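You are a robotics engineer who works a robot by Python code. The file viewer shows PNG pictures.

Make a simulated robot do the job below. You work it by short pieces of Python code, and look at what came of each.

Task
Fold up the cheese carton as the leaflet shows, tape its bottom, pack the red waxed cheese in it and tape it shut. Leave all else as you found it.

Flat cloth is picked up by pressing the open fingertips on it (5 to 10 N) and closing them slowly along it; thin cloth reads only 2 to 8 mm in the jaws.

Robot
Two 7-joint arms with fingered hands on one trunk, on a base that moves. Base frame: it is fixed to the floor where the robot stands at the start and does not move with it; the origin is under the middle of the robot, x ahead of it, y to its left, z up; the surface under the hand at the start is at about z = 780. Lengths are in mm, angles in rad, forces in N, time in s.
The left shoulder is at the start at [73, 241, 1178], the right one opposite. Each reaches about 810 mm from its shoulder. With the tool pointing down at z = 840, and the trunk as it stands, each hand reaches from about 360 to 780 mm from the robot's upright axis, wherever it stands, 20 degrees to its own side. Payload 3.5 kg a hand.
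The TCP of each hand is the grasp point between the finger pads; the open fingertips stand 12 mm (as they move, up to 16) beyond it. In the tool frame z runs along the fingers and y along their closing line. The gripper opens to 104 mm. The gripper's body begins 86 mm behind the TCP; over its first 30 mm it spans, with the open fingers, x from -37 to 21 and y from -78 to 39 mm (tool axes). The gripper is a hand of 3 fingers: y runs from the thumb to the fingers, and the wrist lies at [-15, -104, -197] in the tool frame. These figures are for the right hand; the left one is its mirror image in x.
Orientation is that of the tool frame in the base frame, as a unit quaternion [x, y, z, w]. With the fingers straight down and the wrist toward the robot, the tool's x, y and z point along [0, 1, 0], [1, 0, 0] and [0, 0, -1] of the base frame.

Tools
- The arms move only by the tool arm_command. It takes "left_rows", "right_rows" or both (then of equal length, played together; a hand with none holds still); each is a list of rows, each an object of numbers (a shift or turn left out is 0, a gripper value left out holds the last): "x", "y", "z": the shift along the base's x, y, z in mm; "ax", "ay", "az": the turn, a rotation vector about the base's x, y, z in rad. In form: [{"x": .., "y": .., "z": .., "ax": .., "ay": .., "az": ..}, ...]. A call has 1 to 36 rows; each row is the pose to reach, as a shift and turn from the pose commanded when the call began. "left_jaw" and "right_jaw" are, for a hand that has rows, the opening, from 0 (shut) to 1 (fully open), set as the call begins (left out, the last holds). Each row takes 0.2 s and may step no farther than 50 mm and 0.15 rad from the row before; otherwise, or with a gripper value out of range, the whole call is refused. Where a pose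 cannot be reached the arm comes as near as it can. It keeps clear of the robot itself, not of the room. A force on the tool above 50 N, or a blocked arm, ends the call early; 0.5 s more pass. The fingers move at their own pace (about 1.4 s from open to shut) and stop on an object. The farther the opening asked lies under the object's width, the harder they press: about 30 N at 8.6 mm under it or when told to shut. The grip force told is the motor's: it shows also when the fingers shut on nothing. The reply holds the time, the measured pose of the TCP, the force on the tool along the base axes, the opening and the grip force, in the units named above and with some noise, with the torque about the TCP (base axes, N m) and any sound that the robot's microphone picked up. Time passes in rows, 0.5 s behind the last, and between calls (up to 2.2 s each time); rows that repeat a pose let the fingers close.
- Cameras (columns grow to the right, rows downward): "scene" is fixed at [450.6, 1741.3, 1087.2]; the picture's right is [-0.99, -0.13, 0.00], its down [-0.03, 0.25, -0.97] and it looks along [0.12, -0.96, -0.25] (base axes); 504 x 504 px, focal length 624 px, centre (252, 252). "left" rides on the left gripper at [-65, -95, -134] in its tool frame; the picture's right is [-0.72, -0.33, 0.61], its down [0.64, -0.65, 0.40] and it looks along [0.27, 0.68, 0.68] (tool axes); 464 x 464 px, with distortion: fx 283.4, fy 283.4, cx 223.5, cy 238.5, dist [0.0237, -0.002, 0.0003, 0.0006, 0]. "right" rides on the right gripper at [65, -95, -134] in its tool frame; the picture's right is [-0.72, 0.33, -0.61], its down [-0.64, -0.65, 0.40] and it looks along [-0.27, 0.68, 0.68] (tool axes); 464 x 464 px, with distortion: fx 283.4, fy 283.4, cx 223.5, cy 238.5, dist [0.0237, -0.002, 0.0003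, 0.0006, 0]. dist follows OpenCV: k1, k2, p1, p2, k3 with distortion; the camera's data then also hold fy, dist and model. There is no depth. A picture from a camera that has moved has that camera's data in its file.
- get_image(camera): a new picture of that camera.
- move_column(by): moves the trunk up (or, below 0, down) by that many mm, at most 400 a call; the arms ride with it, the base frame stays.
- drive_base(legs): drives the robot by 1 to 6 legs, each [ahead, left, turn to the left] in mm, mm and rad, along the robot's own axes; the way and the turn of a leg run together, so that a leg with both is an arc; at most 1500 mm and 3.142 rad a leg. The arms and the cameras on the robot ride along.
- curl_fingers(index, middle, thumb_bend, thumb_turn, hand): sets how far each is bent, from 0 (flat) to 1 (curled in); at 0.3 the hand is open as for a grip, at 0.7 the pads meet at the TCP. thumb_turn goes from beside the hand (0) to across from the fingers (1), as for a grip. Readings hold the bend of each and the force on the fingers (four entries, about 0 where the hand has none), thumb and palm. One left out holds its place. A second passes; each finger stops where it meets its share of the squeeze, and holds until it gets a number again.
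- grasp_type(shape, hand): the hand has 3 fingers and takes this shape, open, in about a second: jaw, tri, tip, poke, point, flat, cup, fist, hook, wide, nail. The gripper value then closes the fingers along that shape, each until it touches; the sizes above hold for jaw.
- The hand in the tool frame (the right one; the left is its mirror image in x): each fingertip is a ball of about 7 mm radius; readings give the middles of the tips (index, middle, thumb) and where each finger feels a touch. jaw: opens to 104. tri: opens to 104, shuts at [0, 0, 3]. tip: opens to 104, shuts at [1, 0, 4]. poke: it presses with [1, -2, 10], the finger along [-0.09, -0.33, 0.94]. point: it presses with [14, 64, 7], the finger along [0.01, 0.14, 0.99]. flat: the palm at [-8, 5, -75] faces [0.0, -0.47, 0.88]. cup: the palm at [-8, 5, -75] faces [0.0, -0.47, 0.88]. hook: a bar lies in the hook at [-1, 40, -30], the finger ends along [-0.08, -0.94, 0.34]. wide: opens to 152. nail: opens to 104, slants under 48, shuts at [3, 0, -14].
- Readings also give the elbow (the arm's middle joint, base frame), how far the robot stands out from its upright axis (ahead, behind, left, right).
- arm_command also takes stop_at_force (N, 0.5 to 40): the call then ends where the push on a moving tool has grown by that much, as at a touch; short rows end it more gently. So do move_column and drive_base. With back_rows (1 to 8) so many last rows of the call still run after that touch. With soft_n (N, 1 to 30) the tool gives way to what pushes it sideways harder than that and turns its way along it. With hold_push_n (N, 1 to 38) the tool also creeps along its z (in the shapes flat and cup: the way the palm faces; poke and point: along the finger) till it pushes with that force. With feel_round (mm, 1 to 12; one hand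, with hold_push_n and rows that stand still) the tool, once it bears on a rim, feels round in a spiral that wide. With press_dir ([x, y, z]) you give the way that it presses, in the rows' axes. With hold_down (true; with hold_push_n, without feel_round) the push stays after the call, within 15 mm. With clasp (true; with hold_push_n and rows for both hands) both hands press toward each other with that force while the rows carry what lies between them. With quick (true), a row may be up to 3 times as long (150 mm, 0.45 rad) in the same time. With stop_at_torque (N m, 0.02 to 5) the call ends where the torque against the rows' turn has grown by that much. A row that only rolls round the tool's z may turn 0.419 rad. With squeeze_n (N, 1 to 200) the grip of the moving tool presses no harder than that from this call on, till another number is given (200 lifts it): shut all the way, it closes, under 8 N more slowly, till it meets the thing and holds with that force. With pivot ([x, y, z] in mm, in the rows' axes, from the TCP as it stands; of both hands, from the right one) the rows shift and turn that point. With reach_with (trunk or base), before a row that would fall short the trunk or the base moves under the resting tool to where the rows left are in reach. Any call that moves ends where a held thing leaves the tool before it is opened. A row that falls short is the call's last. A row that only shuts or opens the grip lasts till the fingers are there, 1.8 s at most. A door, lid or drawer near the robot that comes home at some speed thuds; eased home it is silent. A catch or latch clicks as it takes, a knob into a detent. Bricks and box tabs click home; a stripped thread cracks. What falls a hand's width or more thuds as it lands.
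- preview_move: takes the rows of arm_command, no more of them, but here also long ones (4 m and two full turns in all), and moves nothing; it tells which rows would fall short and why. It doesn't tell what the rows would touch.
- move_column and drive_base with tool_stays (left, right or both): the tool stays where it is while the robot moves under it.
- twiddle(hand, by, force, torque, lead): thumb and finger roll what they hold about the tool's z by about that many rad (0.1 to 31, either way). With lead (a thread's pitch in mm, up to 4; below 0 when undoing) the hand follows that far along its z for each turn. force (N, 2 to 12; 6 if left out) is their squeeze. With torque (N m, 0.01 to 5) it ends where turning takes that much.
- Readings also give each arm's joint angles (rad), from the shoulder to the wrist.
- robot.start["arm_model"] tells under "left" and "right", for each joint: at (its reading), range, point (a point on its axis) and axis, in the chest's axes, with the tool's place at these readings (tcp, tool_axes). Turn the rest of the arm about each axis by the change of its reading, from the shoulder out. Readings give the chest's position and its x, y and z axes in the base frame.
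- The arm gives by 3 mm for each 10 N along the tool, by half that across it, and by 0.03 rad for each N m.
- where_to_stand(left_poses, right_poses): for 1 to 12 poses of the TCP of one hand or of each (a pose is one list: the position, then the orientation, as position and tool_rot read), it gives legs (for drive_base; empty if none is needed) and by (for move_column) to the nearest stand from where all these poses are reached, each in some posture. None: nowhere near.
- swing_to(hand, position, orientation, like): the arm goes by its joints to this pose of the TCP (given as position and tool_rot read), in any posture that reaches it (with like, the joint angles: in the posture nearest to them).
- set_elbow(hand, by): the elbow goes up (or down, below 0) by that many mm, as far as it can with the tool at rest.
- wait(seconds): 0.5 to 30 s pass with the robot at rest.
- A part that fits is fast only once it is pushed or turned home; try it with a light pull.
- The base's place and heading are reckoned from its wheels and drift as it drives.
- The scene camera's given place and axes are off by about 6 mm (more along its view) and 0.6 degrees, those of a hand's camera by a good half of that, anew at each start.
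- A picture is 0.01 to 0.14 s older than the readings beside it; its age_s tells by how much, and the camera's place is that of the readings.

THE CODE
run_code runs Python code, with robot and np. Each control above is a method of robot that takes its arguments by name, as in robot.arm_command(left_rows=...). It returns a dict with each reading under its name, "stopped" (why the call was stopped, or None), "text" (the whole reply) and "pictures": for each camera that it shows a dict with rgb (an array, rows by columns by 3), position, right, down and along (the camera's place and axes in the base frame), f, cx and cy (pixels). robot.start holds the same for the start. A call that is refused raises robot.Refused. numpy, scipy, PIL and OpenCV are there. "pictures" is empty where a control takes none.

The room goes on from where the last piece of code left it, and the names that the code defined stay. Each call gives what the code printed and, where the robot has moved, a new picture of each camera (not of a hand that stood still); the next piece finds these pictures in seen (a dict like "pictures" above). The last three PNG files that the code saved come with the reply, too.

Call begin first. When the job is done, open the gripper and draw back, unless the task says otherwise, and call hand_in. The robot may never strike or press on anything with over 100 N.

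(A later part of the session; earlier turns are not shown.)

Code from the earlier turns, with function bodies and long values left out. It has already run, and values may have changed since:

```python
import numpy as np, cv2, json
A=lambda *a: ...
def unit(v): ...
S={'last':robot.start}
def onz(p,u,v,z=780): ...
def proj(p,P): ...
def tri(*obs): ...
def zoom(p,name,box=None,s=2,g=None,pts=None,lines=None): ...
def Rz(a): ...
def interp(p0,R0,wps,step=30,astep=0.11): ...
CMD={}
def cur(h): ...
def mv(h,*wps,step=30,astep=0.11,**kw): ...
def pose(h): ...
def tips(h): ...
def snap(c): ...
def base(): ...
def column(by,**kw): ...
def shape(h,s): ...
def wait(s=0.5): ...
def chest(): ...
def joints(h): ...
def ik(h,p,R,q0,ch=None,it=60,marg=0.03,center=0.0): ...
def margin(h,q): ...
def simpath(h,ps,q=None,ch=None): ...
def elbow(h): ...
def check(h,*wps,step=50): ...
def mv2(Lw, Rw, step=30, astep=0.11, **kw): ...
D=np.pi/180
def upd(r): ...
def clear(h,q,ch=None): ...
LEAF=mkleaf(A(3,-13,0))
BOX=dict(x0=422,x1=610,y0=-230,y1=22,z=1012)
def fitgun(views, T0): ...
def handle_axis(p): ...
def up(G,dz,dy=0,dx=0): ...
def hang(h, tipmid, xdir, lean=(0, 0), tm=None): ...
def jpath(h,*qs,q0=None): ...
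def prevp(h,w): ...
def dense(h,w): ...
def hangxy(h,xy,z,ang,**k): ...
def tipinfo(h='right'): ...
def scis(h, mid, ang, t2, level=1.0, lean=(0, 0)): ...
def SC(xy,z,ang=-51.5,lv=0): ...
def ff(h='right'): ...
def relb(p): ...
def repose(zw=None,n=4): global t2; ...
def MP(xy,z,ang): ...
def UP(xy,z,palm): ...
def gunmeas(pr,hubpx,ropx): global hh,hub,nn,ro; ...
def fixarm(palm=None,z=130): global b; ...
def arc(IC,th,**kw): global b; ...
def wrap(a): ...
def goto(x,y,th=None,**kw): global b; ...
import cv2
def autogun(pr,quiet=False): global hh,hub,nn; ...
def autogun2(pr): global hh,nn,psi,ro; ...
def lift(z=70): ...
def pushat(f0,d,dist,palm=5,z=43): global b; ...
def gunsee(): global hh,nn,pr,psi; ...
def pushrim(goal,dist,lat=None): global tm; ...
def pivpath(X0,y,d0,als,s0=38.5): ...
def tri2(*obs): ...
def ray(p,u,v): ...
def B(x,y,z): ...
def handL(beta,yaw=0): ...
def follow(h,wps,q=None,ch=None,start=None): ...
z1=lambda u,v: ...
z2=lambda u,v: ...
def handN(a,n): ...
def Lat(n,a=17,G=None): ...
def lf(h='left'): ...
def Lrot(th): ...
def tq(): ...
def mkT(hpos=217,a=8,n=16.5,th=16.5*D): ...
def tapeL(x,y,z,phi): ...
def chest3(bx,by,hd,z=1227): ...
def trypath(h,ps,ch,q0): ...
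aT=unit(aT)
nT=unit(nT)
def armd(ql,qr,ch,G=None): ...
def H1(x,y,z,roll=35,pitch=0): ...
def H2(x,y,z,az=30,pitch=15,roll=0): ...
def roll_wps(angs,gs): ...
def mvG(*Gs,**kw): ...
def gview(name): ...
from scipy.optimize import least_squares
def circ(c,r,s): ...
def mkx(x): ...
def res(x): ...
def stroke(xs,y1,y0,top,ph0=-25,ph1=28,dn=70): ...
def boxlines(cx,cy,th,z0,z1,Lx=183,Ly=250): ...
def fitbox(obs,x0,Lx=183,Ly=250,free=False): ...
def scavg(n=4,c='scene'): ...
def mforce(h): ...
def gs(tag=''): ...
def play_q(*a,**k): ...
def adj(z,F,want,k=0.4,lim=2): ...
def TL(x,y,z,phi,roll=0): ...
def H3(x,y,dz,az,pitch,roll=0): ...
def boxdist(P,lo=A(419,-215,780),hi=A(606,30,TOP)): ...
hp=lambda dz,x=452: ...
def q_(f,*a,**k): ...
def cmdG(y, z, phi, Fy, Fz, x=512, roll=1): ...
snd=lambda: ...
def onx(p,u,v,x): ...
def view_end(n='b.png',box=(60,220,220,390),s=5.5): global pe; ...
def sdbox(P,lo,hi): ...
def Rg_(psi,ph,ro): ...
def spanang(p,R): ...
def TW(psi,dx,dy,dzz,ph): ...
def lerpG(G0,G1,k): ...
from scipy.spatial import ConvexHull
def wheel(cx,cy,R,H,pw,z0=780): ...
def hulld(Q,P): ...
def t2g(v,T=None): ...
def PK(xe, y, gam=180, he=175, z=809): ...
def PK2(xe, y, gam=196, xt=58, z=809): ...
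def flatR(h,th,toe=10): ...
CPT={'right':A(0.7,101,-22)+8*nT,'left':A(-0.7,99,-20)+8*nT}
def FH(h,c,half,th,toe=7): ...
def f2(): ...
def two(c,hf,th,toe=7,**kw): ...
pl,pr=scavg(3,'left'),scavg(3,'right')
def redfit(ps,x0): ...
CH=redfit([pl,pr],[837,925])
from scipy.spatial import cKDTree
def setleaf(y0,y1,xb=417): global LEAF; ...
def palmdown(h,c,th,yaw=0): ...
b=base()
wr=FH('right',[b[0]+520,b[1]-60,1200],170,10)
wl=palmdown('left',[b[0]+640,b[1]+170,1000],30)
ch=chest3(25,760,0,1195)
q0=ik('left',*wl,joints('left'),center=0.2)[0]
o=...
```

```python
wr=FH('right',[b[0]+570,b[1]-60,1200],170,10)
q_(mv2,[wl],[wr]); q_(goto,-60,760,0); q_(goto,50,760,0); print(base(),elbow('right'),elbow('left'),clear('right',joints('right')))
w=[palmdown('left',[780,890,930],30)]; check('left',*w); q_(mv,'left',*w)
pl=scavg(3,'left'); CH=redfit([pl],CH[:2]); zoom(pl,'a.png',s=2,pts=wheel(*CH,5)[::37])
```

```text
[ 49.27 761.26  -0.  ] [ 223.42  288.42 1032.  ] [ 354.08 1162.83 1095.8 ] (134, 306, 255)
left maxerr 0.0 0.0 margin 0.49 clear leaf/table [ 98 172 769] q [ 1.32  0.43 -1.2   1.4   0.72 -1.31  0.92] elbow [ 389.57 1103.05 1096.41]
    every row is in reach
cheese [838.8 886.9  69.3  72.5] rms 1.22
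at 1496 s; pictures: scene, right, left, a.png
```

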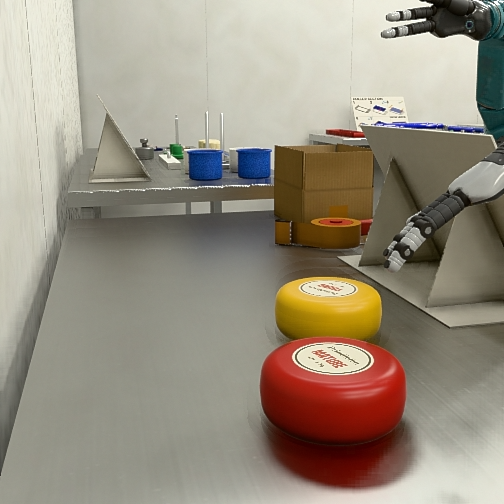

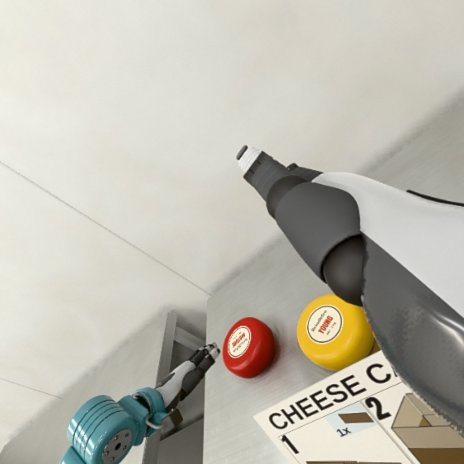

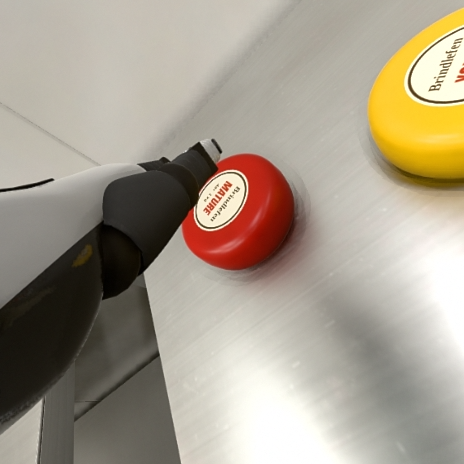

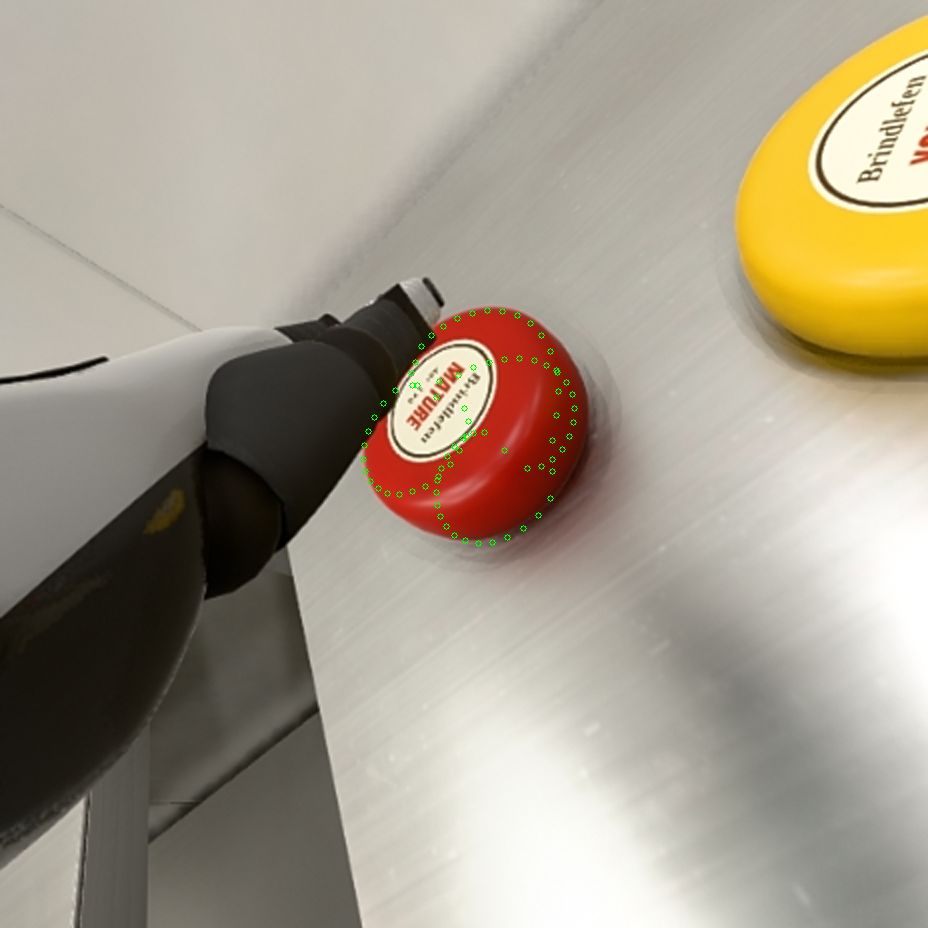

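```python
print(onz(pl,221,200,848))
q_(mv,'left',palmdown('left',[836,889,862],30))
for z in(848,842,836,830):
    q_(mv,'left',palmdown('left',[836,889,z],30),step=3,hold=3); print(z,np.round(mforce('left'),1),S['last']['left_finger forces'],np.round(tips('left')[:2],1).tolist())
    if mforce('left')[2]>10: break
zp=z
q_(mv,'left',palmdown('left',[796,895,zp],30),step=5,hold=3); print(np.round(mforce('left'),1),S['last']['left_finger forces'],np.round(tips('left')[:2],1).tolist())
```

```text
[837.99 885.63 848.  ]
848 [-0.1  0.4  0.1] [0.1, 0.0, 0.0, 0.0, 0.0, 0.0] [[838.3, 878.4, 859.0], [848.3, 899.7, 855.7]]
842 [-0.1  0.2  0.2] [0.0, 0.3, 0.0, 0.0, 0.0, 0.0] [[838.6, 876.5, 853.1], [848.7, 897.8, 849.8]]
836 [-1.9 -0.   4.4] [0.1, 4.9, 0.1, 0.0, 0.0, 0.0] [[838.3, 879.1, 851.5], [848.0, 899.1, 846.8]]
830 [-3.1  0.5  7.8] [0.0, 8.1, 0.0, 0.0, 0.1, 0.0] [[839.0, 877.1, 849.5], [850.7, 898.5, 847.1]]
[ 4.7 -1.   8.2] [0.0, 7.9, 0.1, 0.1, 0.0, 0.0] [[800.0, 883.0, 849.5], [810.6, 904.6, 846.9]]
at 1505 s; pictures: scene, left
```

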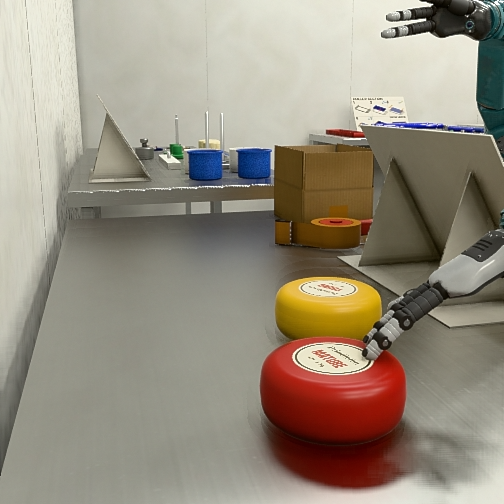

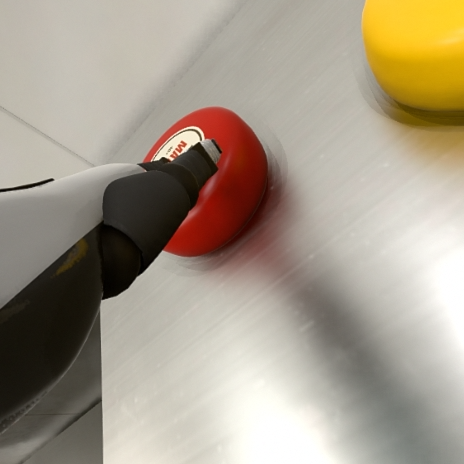

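```python
q_(mv,'left',palmdown('left',[796,895,870],30),step=10); q_(mv,'left',palmdown('left',[760,900,960],20))
HT=A(1,36,-13)
def hookdown(c,th,yaw=0):
    R=palmdown('left',c,th,yaw)[1]; return A(c)-R@HT,R
for bx,by,z in((50,760,1120),(60,700,1120),(60,700,1085),(70,680,1100)):
    ch=chest3(bx,by,0,z)
    o=trypath('left',[hookdown(c,th) for c,th in(([800,890,900],8),([932,887,880],8),([932,887,812],8),([760,900,812],8),([680,920,812],8))],ch,joints('left'))
    print((bx,by,z),[(int(x[1]+100*x[2]),round(margin('left',x[0]),2),clear('left',x[0],ch)[:2]) for x in o])
wr=FH('right',[600,700,1330],170,-20); check('right',wr)
```

```text
(50, 760, 1120) [(0, 0.8, (129, 123)), (50, 0.08, (181, 83)), (74, 0.03, (174, 9)), (0, 0.66, (134, 35)), (0, 0.64, (127, 35))]
(60, 700, 1120) [(0, 0.95, (129, 123)), (12, 0.06, (144, 100)), (46, 0.14, (174, 21)), (0, 0.7, (134, 35)), (0, 0.57, (127, 35))]
(60, 700, 1085) [(0, 0.86, (129, 123)), (0, 0.48, (176, 103)), (5, 0.16, (155, 36)), (0, 0.8, (134, 35)), (0, 0.45, (127, 35))]
(70, 680, 1100) [(0, 0.88, (129, 123)), (0, 0.54, (175, 103)), (4, 0.16, (148, 35)), (0, 0.8, (134, 35)), (0, 0.47, (127, 35))]
right maxerr 0.0 0.0 margin 0.09 clear leaf/table [157 261 261] q [ 0.6   0.7   0.05  2.39  0.89 -0.71  1.65] elbow [ 243.57  322.51 1002.42]
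    every row is in reach
at 1507 s; pictures: scene, left
```

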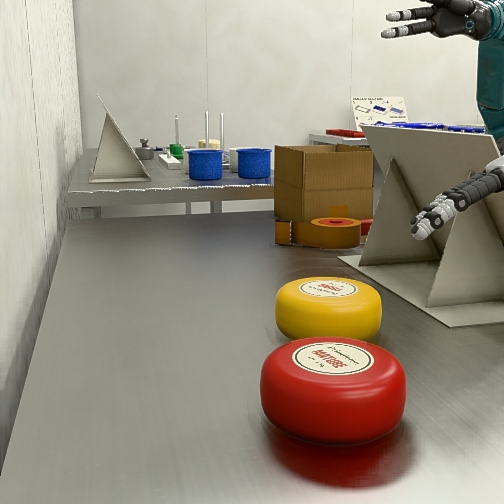

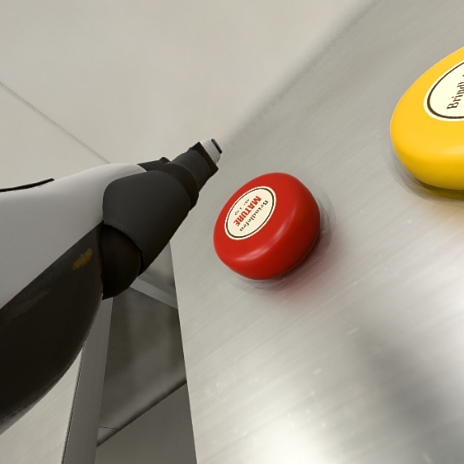

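```python
for bx,by,hd,z in((50,760,-15,1130),(50,760,-22,1130),(50,760,-22,1160),(50,730,-22,1130)):
    ch=chest3(bx,by,hd*D,z)
    o=trypath('left',[hookdown(c,th) for c,th in(([800,890,900],8),([934,887,880],8),([934,887,812],8),([760,900,812],8),([680,920,812],8))],ch,joints('left'))
    qr=ik('right',*wr,joints('right'),center=0.05)[0]
    print((bx,by,hd,z),[(int(x[1]+100*x[2]),round(margin('left',x[0]),2),clear('left',x[0],ch)[:2]) for x in o],'right',clear('right',qr,ch))
```

```text
(50, 760, -15, 1130) [(0, 0.79, (129, 123)), (0, 0.77, (197, 103)), (0, 0.49, (191, 35)), (0, 0.76, (134, 35)), (0, 0.43, (127, 35))] right (146, 306, 287)
(50, 760, -22, 1130) [(0, 0.67, (129, 123)), (0, 1.01, (205, 103)), (0, 0.83, (201, 35)), (0, 0.64, (134, 35)), (0, 0.34, (127, 35))] right (172, 339, 305)
(50, 760, -22, 1160) [(0, 0.76, (129, 123)), (0, 0.85, (199, 103)), (0, 0.56, (192, 35)), (0, 0.76, (134, 35)), (0, 0.46, (127, 35))] right (216, 386, 323)
(50, 730, -22, 1130) [(0, 0.66, (129, 123)), (0, 1.03, (201, 103)), (0, 0.85, (201, 35)), (0, 0.64, (134, 35)), (0, 0.34, (127, 35))] right (172, 339, 283)
at 1507 s; pictures: none, as the robot has not moved
```

```python
q_(mv,'right',wr); q_(mv,'left',palmdown('left',[740,910,970],10))
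q_(goto,35,760,-20*D,tool_stays='left'); q_(column,-45,tool_stays='left'); print(base(),chest()[0],pose('left')[0],clear('right',joints('right')))
shape('left','hook'); q_(wait,0.5)
pl=scavg(3,'left'); CH=redfit([pl],CH[:2]); print(onz(pl,*proj(pl,A(CH[0],CH[1],840))[0],840)); zoom(pl,'a.png',s=2,g=20,pts=[A(CH[0],CH[1],840)])
check('left',hookdown([934,887,890],8),hookdown([934,887,812],8))
```

```text
[ 36.7  759.3   -0.35] [  93.82  737.33 1150.5 ] [653.16 909.5  929.5 ] (233, 401, 327)
left p [653.64 909.63 929.6 ] F [0.12 1.13 0.3 ] M [ 0.03 -0.02 -0.01] w 40.2 gf 0.1 ff [0.0, 0.0, 0.1, 0.0, 0.2, 0.0]  
   stops so far : 1
[[-8.3, 35.3, -14.8], [10.3, 39.8, -8.0], [-48.5, 49.0, -42.4]]
cheese [830.9 884.7  68.2  73.9] rms 0.85
[830.89 884.69 840.  ]
left maxerr 1.9 0.002 margin 0.16 clear leaf/table [111  35 775] q [ 1.31  0.31 -0.97  0.2   0.48 -0.31  0.65] elbow [ 477.06  927.61 1037.88]
    every row is in reach
at 1516 s; pictures: scene, right, left, a.png
```

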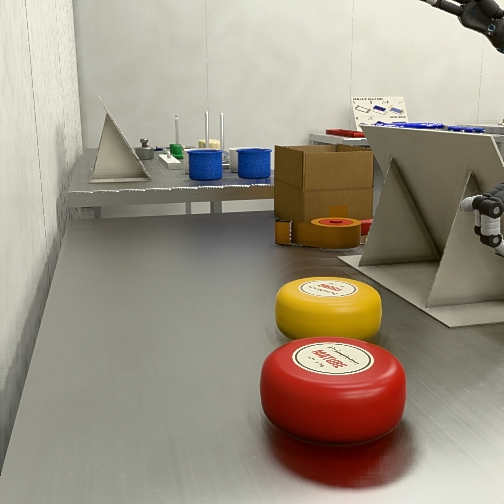

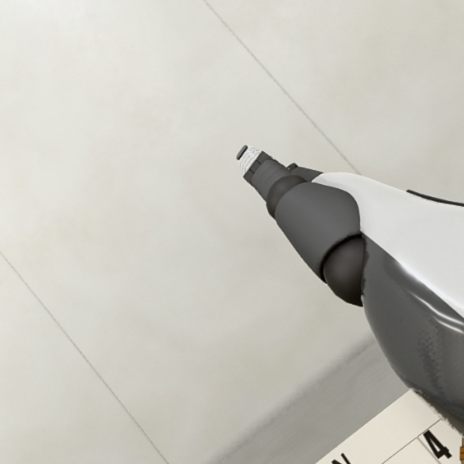

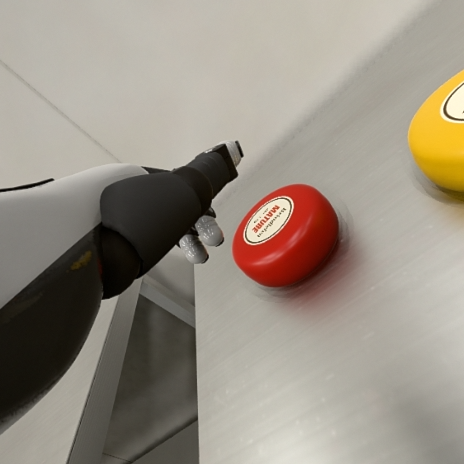

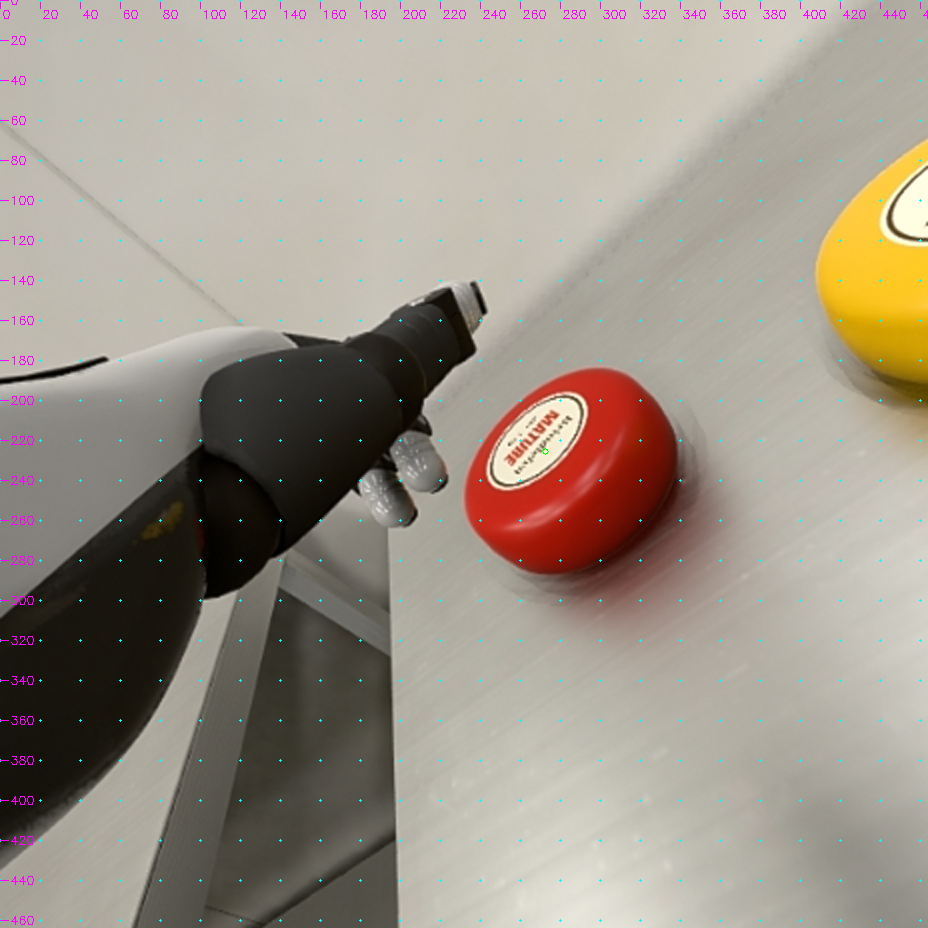

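```python
print(onz(pl,268.5,220,842),onz(pl,268.5,220,850))
q_(mv,'left',hookdown([930,884,895],8))
r=q_(mv,'left',hookdown([932,884,815],8),step=6,stop_at_force=3); ff('left'); 
pl=snap('left'); zoom(pl,'a.png',s=2)
```

```text
[843.22 884.84 842.  ] [829.32 883.14 850.  ]
ff [0.0, 0.0, 0.1, 0.0, 0.0, 0.0] F [ 0.1  0.4 -0.3] tipsW [[927.1, 875.7, 815.4], [934.3, 893.0, 810.5]] {}
at 1522 s; pictures: scene, left, a.png
```

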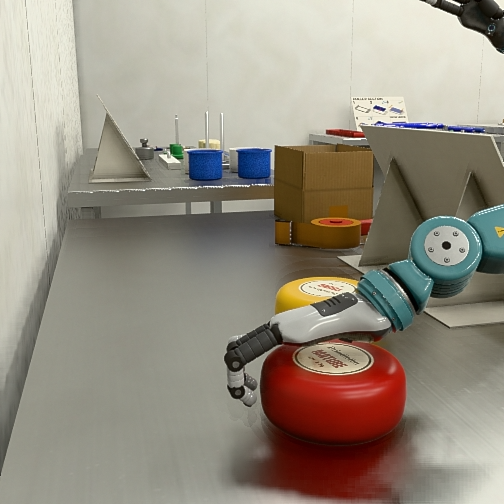

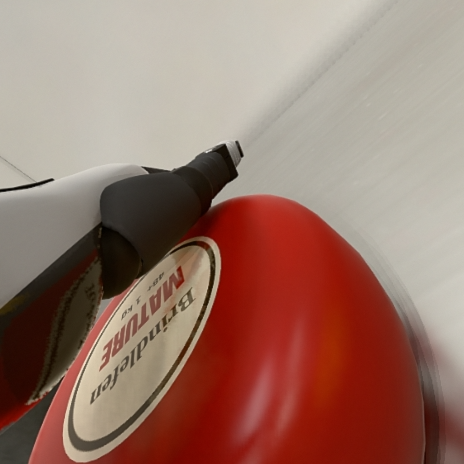

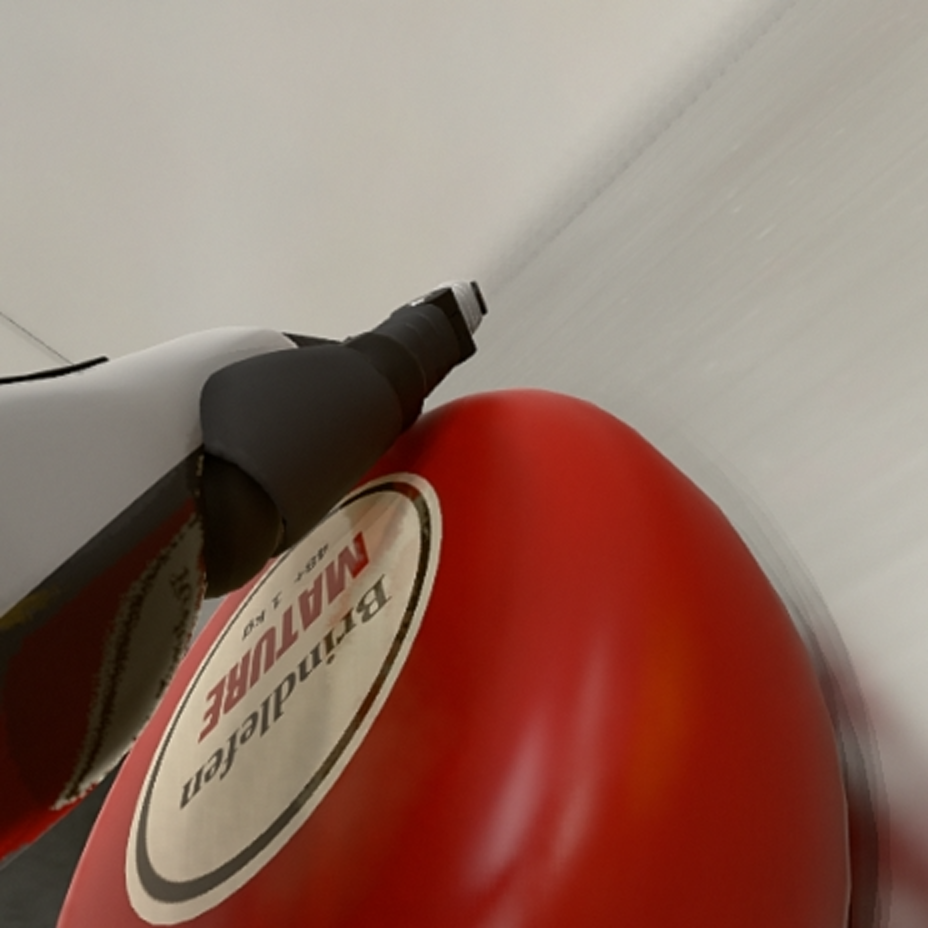

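```python
def tt_(): print(np.round(mforce('left'),1),S['last']['left_finger forces'],np.round(tips('left')[:2],1).tolist())
for x,y in((905,885),(870,888),(820,896)):
    q_(mv,'left',hookdown([x,y,814],8,-8),step=6,hold=2); tt_()
pl=snap('left'); zoom(pl,'a.png',s=2,g=20)
```

```text
[ 2.9 -0.4  1.6] [3.2, 0.1, 0.0, 0.0, 0.0, 0.0] [[899.6, 876.2, 814.4], [909.1, 892.3, 809.5]]
[ 2.4 -0.6  0.4] [2.3, 0.0, 0.0, 0.1, 0.1, 0.0] [[863.3, 880.2, 814.8], [872.8, 896.2, 809.9]]
[ 2.3 -0.8  0.1] [2.7, 0.1, 0.1, 0.1, 0.0, 0.1] [[813.7, 886.6, 814.8], [823.3, 902.7, 809.9]]
at 1528 s; pictures: scene, left, a.png
```

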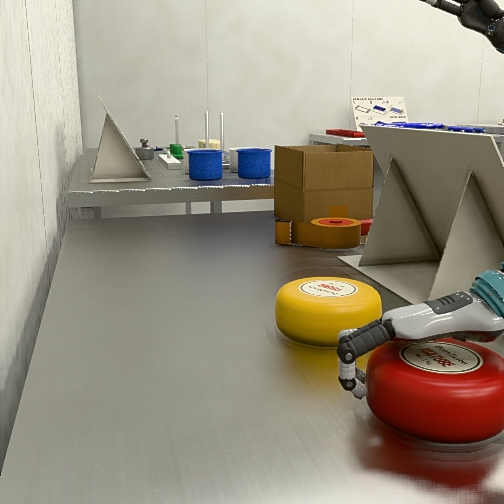

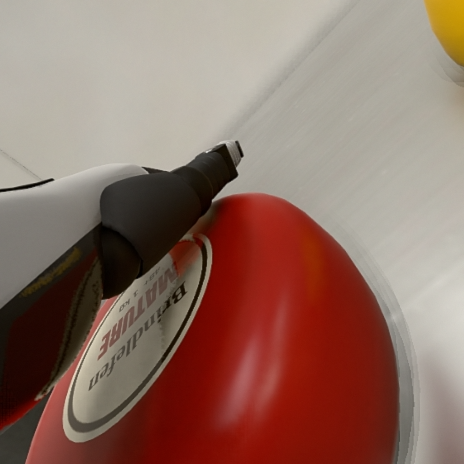

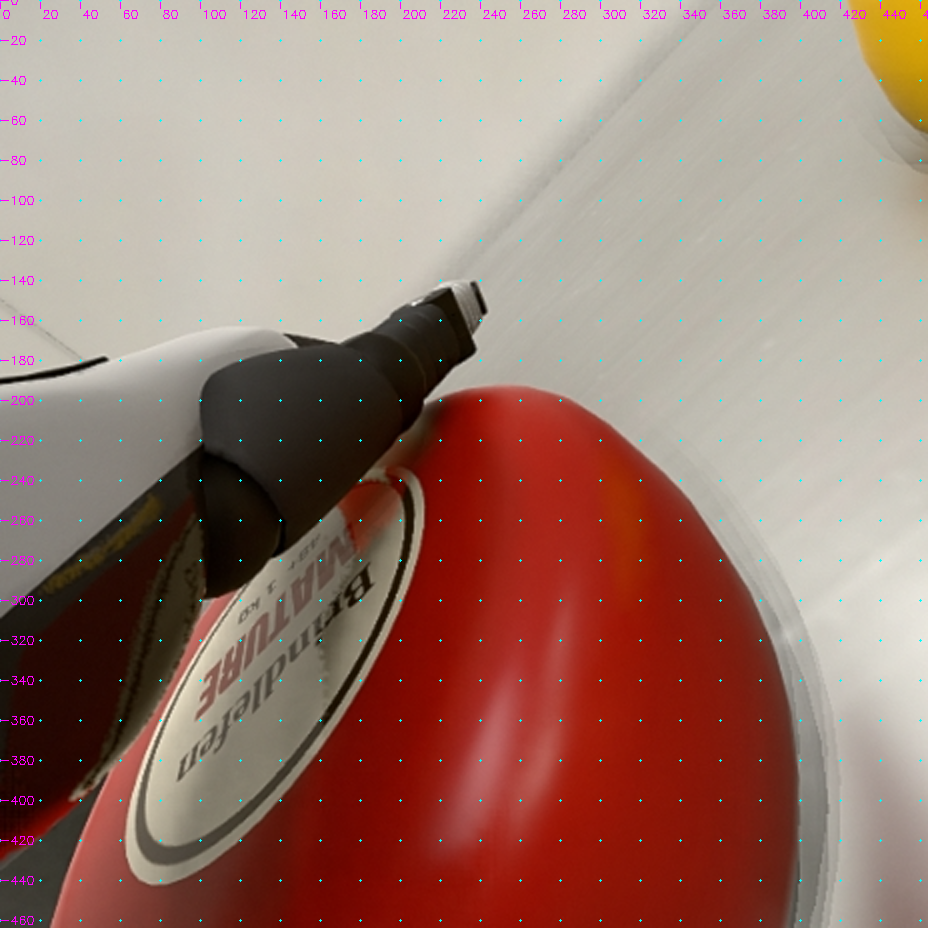

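```python
for x,y in((780,908),(740,917),(700,924)):
    q_(mv,'left',hookdown([x,y,814],8,-8),step=6,hold=2); tt_()
pl=snap('left'); zoom(pl,'a.png',s=2,g=20); print(joints('left'),clear('left',joints('left')))
```

```text
[ 2.5 -1.6  0.2] [3.4, 0.0, 0.0, 0.0, 0.0, 0.0] [[774.2, 898.2, 814.2], [783.8, 914.2, 809.3]]
[ 2.4 -0.6 -0.3] [2.2, 0.0, 0.0, 0.0, 0.1, 0.1] [[733.5, 908.6, 814.7], [743.1, 924.6, 809.8]]
[ 1.8 -1.6 -0.7] [1.1, 0.7, 0.0, 0.0, 0.0, 0.0] [[694.4, 915.9, 815.1], [703.9, 932.0, 810.2]]
[ 0.54  1.15 -0.85  1.93 -0.   -0.88  1.41] (158, 33, 822)
at 1534 s; pictures: scene, left, a.png
```

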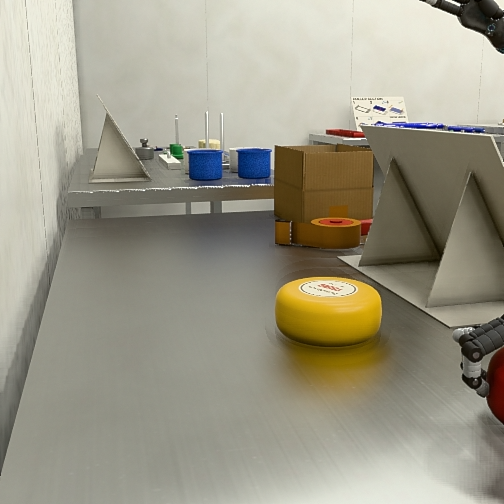

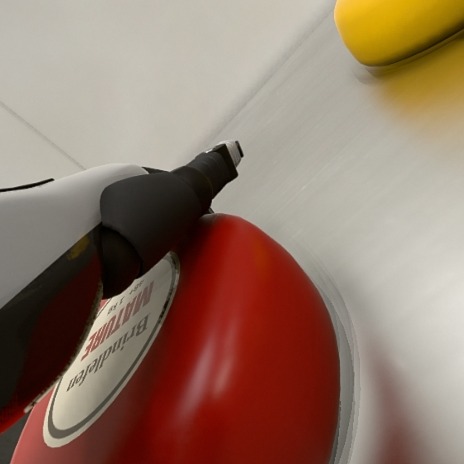

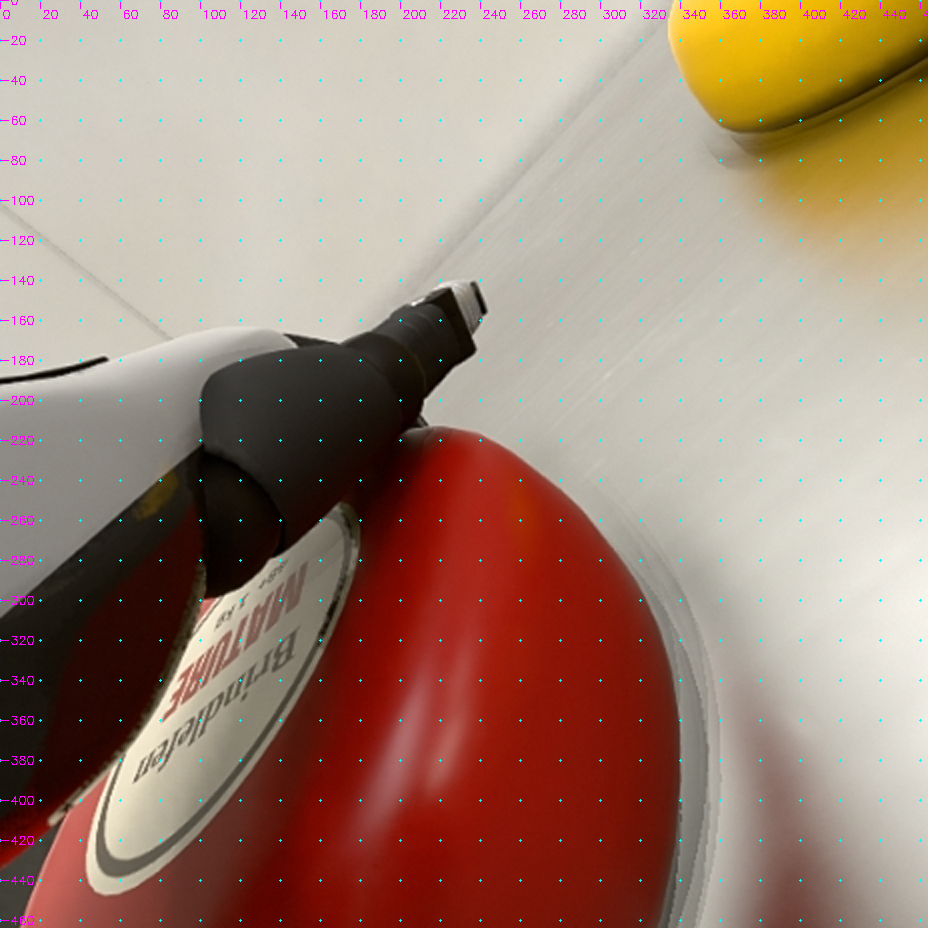

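```python
q_(mv,'left',hookdown([715,924,816],8,-8),hookdown([715,924,900],8,-8),step=10)
q_(goto,-80,790,-10*D); print(base())
q_(mv,'left',hookdown([600,950,980],25,-8))
pl=scavg(3,'left'); CH=redfit([pl],[630,960]); zoom(pl,'a.png',s=2,g=20,pts=[A(CH[0],CH[1],842)])
```

```text
[-79.36 791.16  -0.18]
cheese [633.2 957.1  71.9  64.1] rms 0.26
at 1540 s; pictures: scene, right, left, a.png
```

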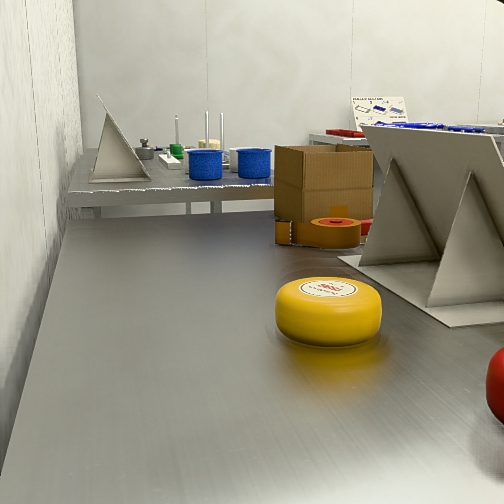

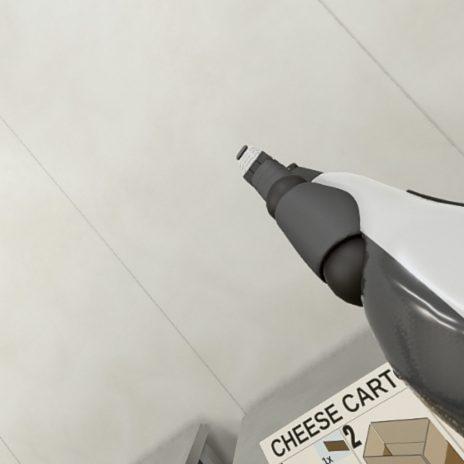

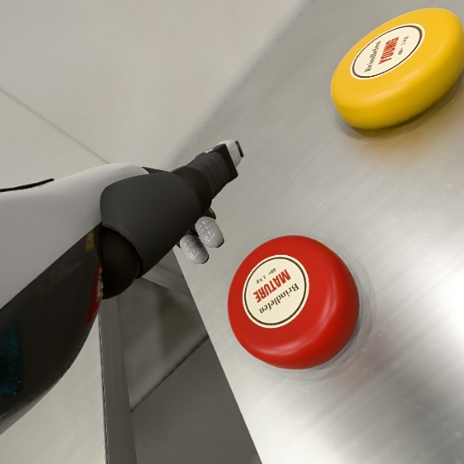

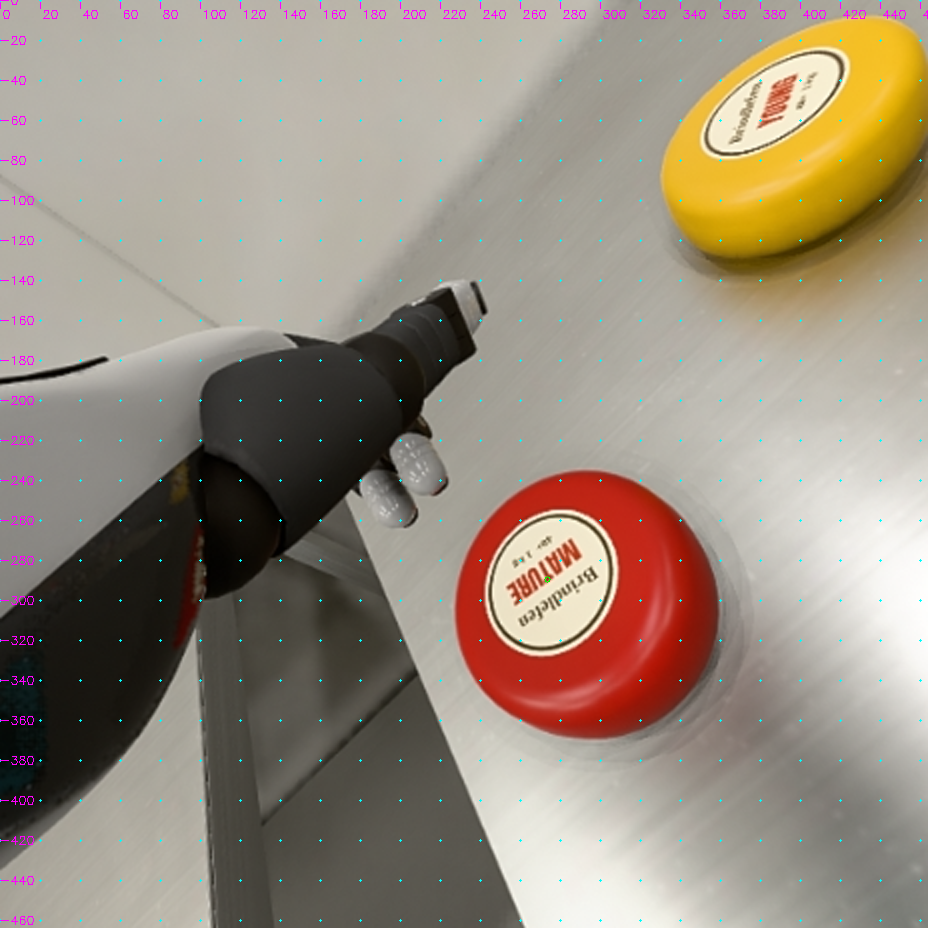

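```python
print('left edge',onz(pl,262,464,780),onz(pl,206,333,780))
w=[hookdown([725,960,895],10,22),hookdown([725,960,814],10,22),hookdown([590,948,814],10,22)]
check('left',*w)
q_(mv,'left',w[0]); q_(mv,'left',w[1],step=6,stop_at_force=3); tt_()
for x,y in((690,957),(650,953),(615,949),(590,946)):
    q_(mv,'left',hookdown([x,y,814],10,22),step=6,hold=2); tt_()
q_(mv,'left',hookdown([602,946,816],10,22),hookdown([602,946,900],10,22),step=10)
q_(mv,'left',hookdown([520,990,980],30,0))
pl=scavg(3,'left'); CH=redfit([pl],[515,945]); zoom(pl,'a.png',s=2,g=20,pts=[A(CH[0],CH[1],842)])
```

```text
left edge [ 537.24 1092.11  780.  ] [ 706.13 1091.22  780.  ]
left maxerr 0.0 0.0 margin 0.53 clear leaf/table [ 95  38 765] q [ 0.88  0.57 -1.03  1.66 -0.08 -1.48  1.47] elbow [ 250.35 1120.75  954.4 ]
    every row is in reach
[ 0.5 -0.1  0.3] [0.0, 0.1, 0.1, 0.0, 0.1, 0.1] [[724.5, 950.7, 815.8], [724.6, 969.3, 810.7]]
[ 3.  -0.   0.4] [0.6, 2.9, 0.0, 0.1, 0.0, 0.0] [[690.6, 947.2, 817.2], [690.8, 965.8, 812.2]]
[ 2.3 -0.  -0.1] [0.0, 2.8, 0.0, 0.0, 0.1, 0.1] [[651.0, 943.5, 817.4], [648.9, 962.6, 812.6]]
[ 2.8  0.1 -0.2] [0.1, 2.9, 0.0, 0.0, 0.1, 0.0] [[616.4, 938.8, 817.9], [614.3, 957.9, 813.1]]
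[2.7 0.4 0.2] [0.1, 2.6, 0.0, 0.0, 0.0, 0.0] [[590.8, 937.0, 817.9], [589.7, 955.8, 812.0]]
cheese [515.  949.8  72.7  61.6] rms 0.3
at 1557 s; pictures: scene, left, a.png
```

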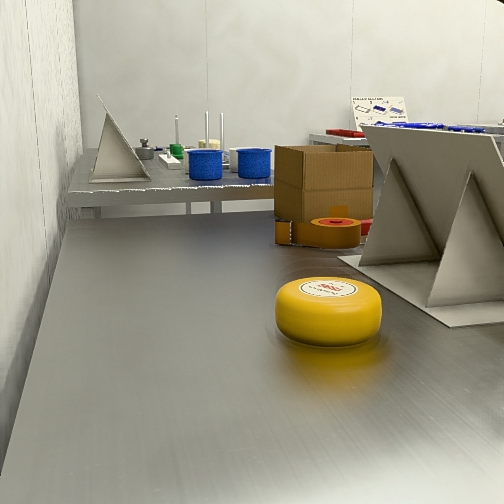

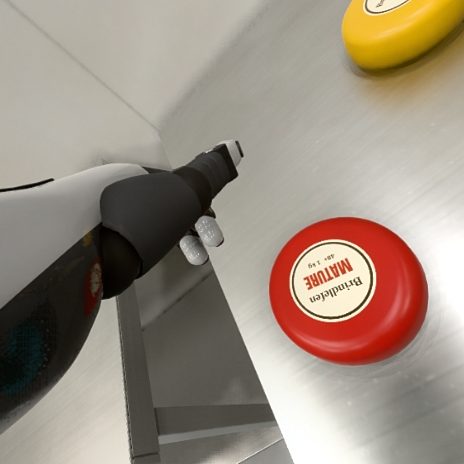

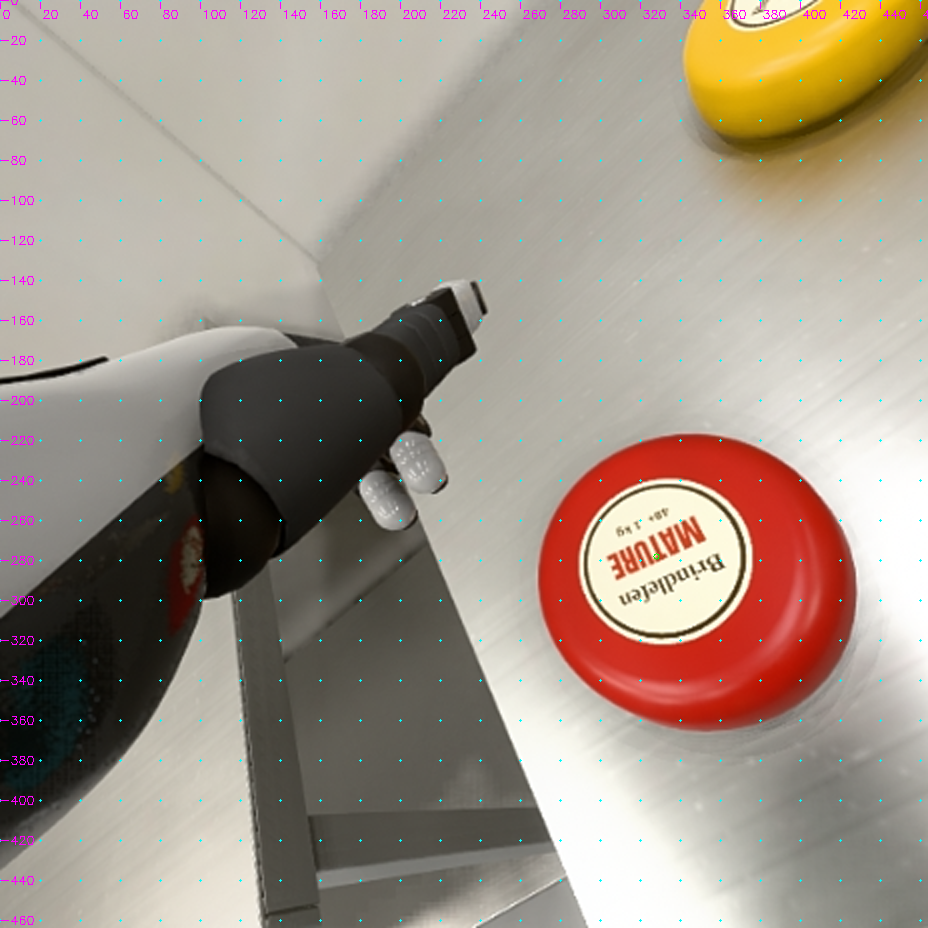

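```python
q_(mv,'left',hookdown([480,1020,1050],30,0)); shape('left','flat')
q_(column,50); q_(goto,-160,950,0); print(base(),chest()[0])
c0=A(420,949,1050); wl,wr=FH('left',c0,130,55),FH('right',c0,130,55)
check('left',wl); check('right',wr)
ch=chest3(-90,950,0,chest()[0][2])
for h,w0 in(('left',wl),('right',wr)):
    q0=simpath(h,interp(*cur(h),[w0],50,0.2))[-1][0]
    o=trypath(h,[FH(h,c,hf,90,10) for c,hf in(([515,949,900],105),([515,949,798],105),([515,949,798],55),([490,949,1020],55))],ch,q0); print(h,[(int(x[1]+100*x[2]),round(margin(h,x[0]),2),clear(h,x[0],ch)[0]) for x in o])
```

```text
left p [ 443.82 1018.66 1037.8 ] F [-0.08  0.35 -0.9 ] M [ 0.01  0.03 -0.03] w 95.8 gf 0.0 ff [0.0, 0.1, 0.0, 0.0, 0.1, 0.1]  
   stops so far : 1
[[-11.1, 92.8, -21.2], [10.0, 104.0, -17.4], [-40.0, 57.1, -47.0]]
[-158.52  947.85    0.  ] [-112.38  946.16 1201.2 ]
left maxerr 0.0 0.0 margin 0.22 clear leaf/table [ 365  314 1042] q [ 1.39  0.85 -1.    2.02  1.31 -1.18  2.49] elbow [ 119.23 1396.79 1145.53]
    every row is in reach
right maxerr 0.0 0.0 margin 0.11 clear leaf/table [177 315 538] q [ 1.05  0.54 -0.51  2.02  1.09 -1.57  2.36] elbow [ 133.89  561.72 1057.76]
    every row is in reach
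left [(0, 0.66, 276), (0, 0.76, 274), (0, 0.65, 224), (0, 0.55, 260)]
right [(0, 0.6, 48), (0, 0.74, 6), (0, 0.64, 40), (0, 0.53, 148)]
at 1563 s; pictures: scene, right, left
```

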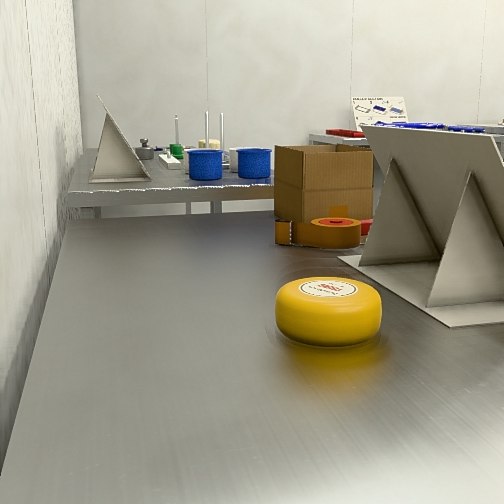

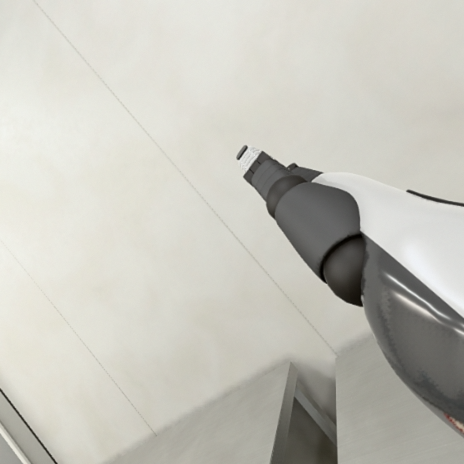

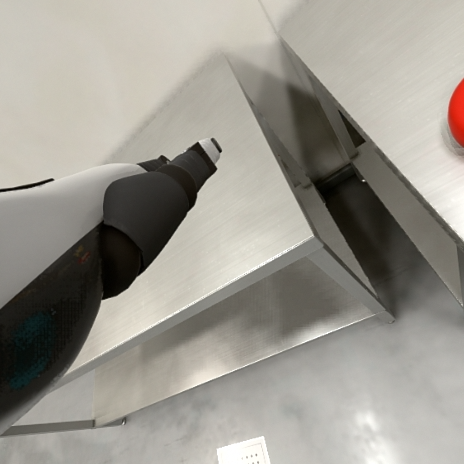

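```python
q_(mv2,[wl],[wr]); 
for h in('left','right'):
    if joints(h)[6]>2.2: upd(robot.set_elbow(hand=h,by=-70)); CMD.clear()
q_(goto,-95,950,0); print(base(),joints('left'),joints('right'))
pl,pr=scavg(3,'left'),scavg(3,'right'); CH=redfit([pl],[515,949]); redfit([pr],[515,949])
zoom(pl,'a.png',s=2,g=20,pts=[A(562,702,1047),A(417,702,785)])
```

```text
[-99.05 949.77   0.  ] [ 0.88  0.06 -0.07  2.02  0.71 -2.01  1.99] [ 0.91  0.17 -0.17  2.01  0.8  -1.92  2.09]
cheese [518.2 951.1  71.8  63.9] rms 0.58
cheese [511.7 947.4  70.4  63.5] rms 0.88
at 1570 s; pictures: scene, right, left, a.png
```

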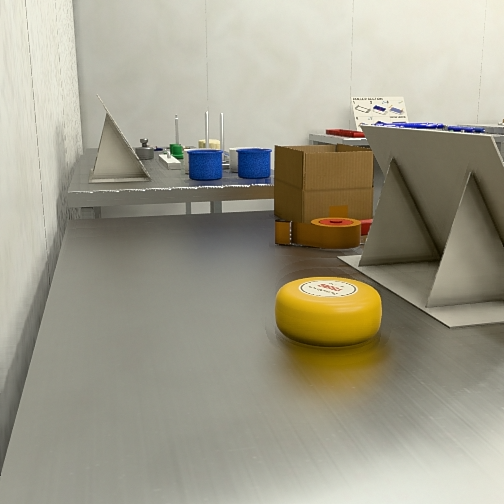

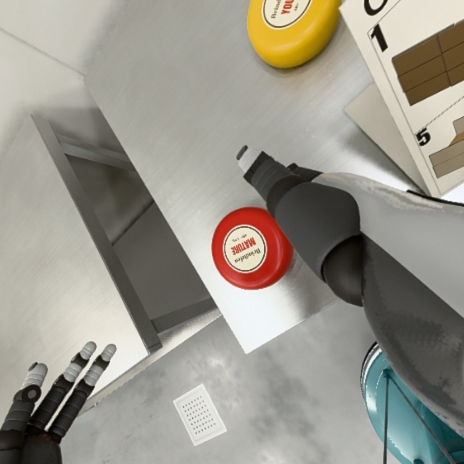

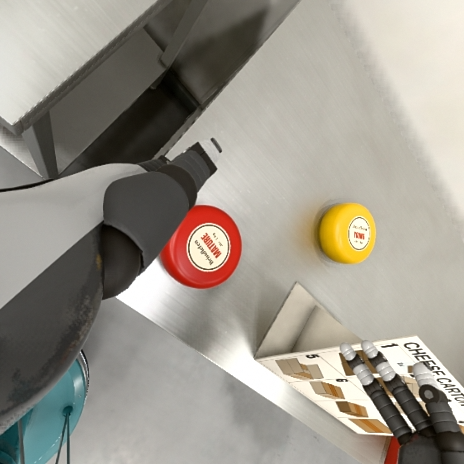

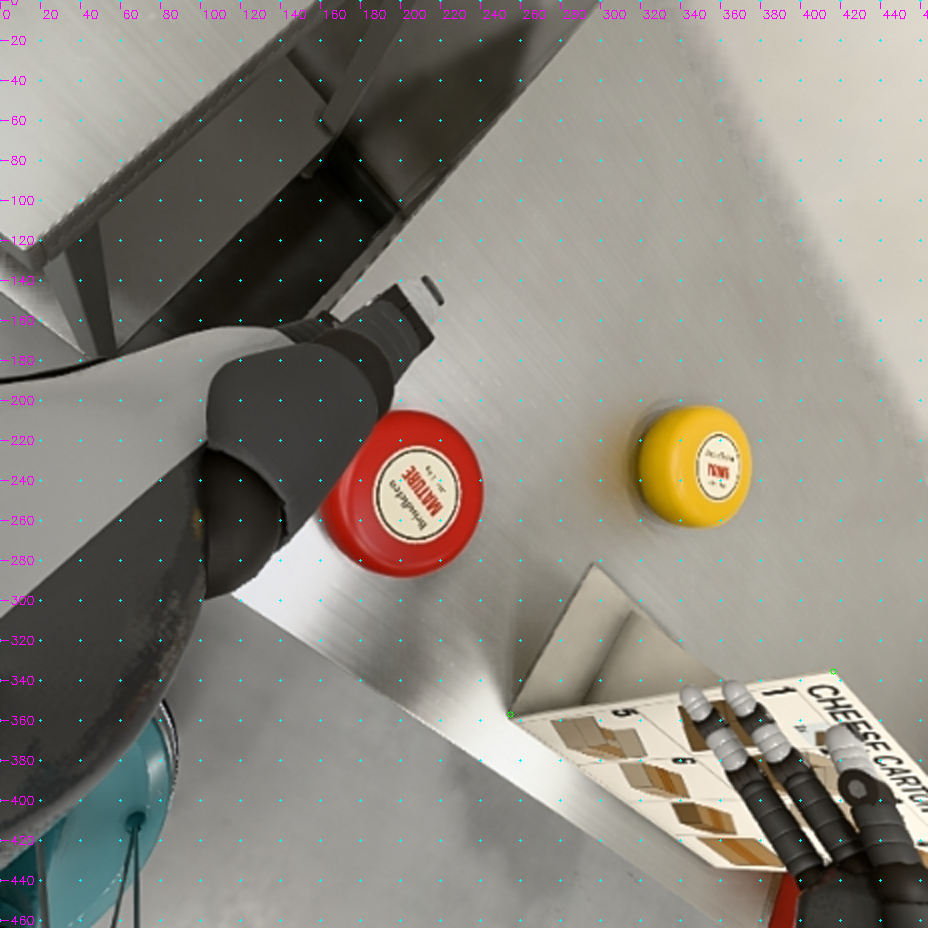

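```python
CX,CY=516,950
for h in('left','right'): check(h,FH(h,[CX-20,CY,930],92,75,10),FH(h,[CX,CY,880],88,90,10),FH(h,[CX,CY,800],86,90,10))
two([CX-20,CY,930],92,75,toe=10); two([CX,CY,880],88,90,toe=10); f2()
r=two([CX,CY,800],85,90,toe=10,step=8,stop_at_force=4); f2(); print(tips('left'),tips('right'),clear('right',joints('right')))
```

```text
left maxerr 0.0 0.0 margin 0.19 clear leaf/table [256  83 991] q [ 1.15  0.22 -0.82  0.83  1.35 -1.37  1.91] elbow [ 234.57 1236.07 1060.44]
    every row is in reach
right maxerr 0.0 0.0 margin 0.25 clear leaf/table [ 17  85 561] q [ 1.16  0.22 -0.85  0.83  1.37 -1.36  1.92] elbow [ 235.52  663.53 1062.32]
    every row is in reach
L [0.2 0.3 0.3] [0.0, 0.0, 0.0, 0.0, 0.0, 0.0] R [ 0.2 -0.2 -0.1] [0.0, 0.0, 0.0, 0.0, 0.0, 0.1] tips [ 514.5 1048.5  877.6] [517.5 855.5 880.5]
L [-0.3  0.6  0.1] [0.0, 0.0, 0.0, 0.0, 0.1, 0.0] R [ 0.2 -0.7  0.1] [0.0, 0.1, 0.1, 0.0, 0.1, 0.1] tips [ 516.7 1046.7  797.2] [516.5 857.6 800.1]
[[ 527.47 1047.46  802.2 ]
 [ 505.85 1046.01  792.11]
 [ 556.87 1056.44  845.96]] [[528.03 857.09 805.4 ]
 [504.92 858.11 794.9 ]
 [556.37 847.17 850.73]] (18, 87, 617)
at 1576 s; pictures: scene, right, left
```

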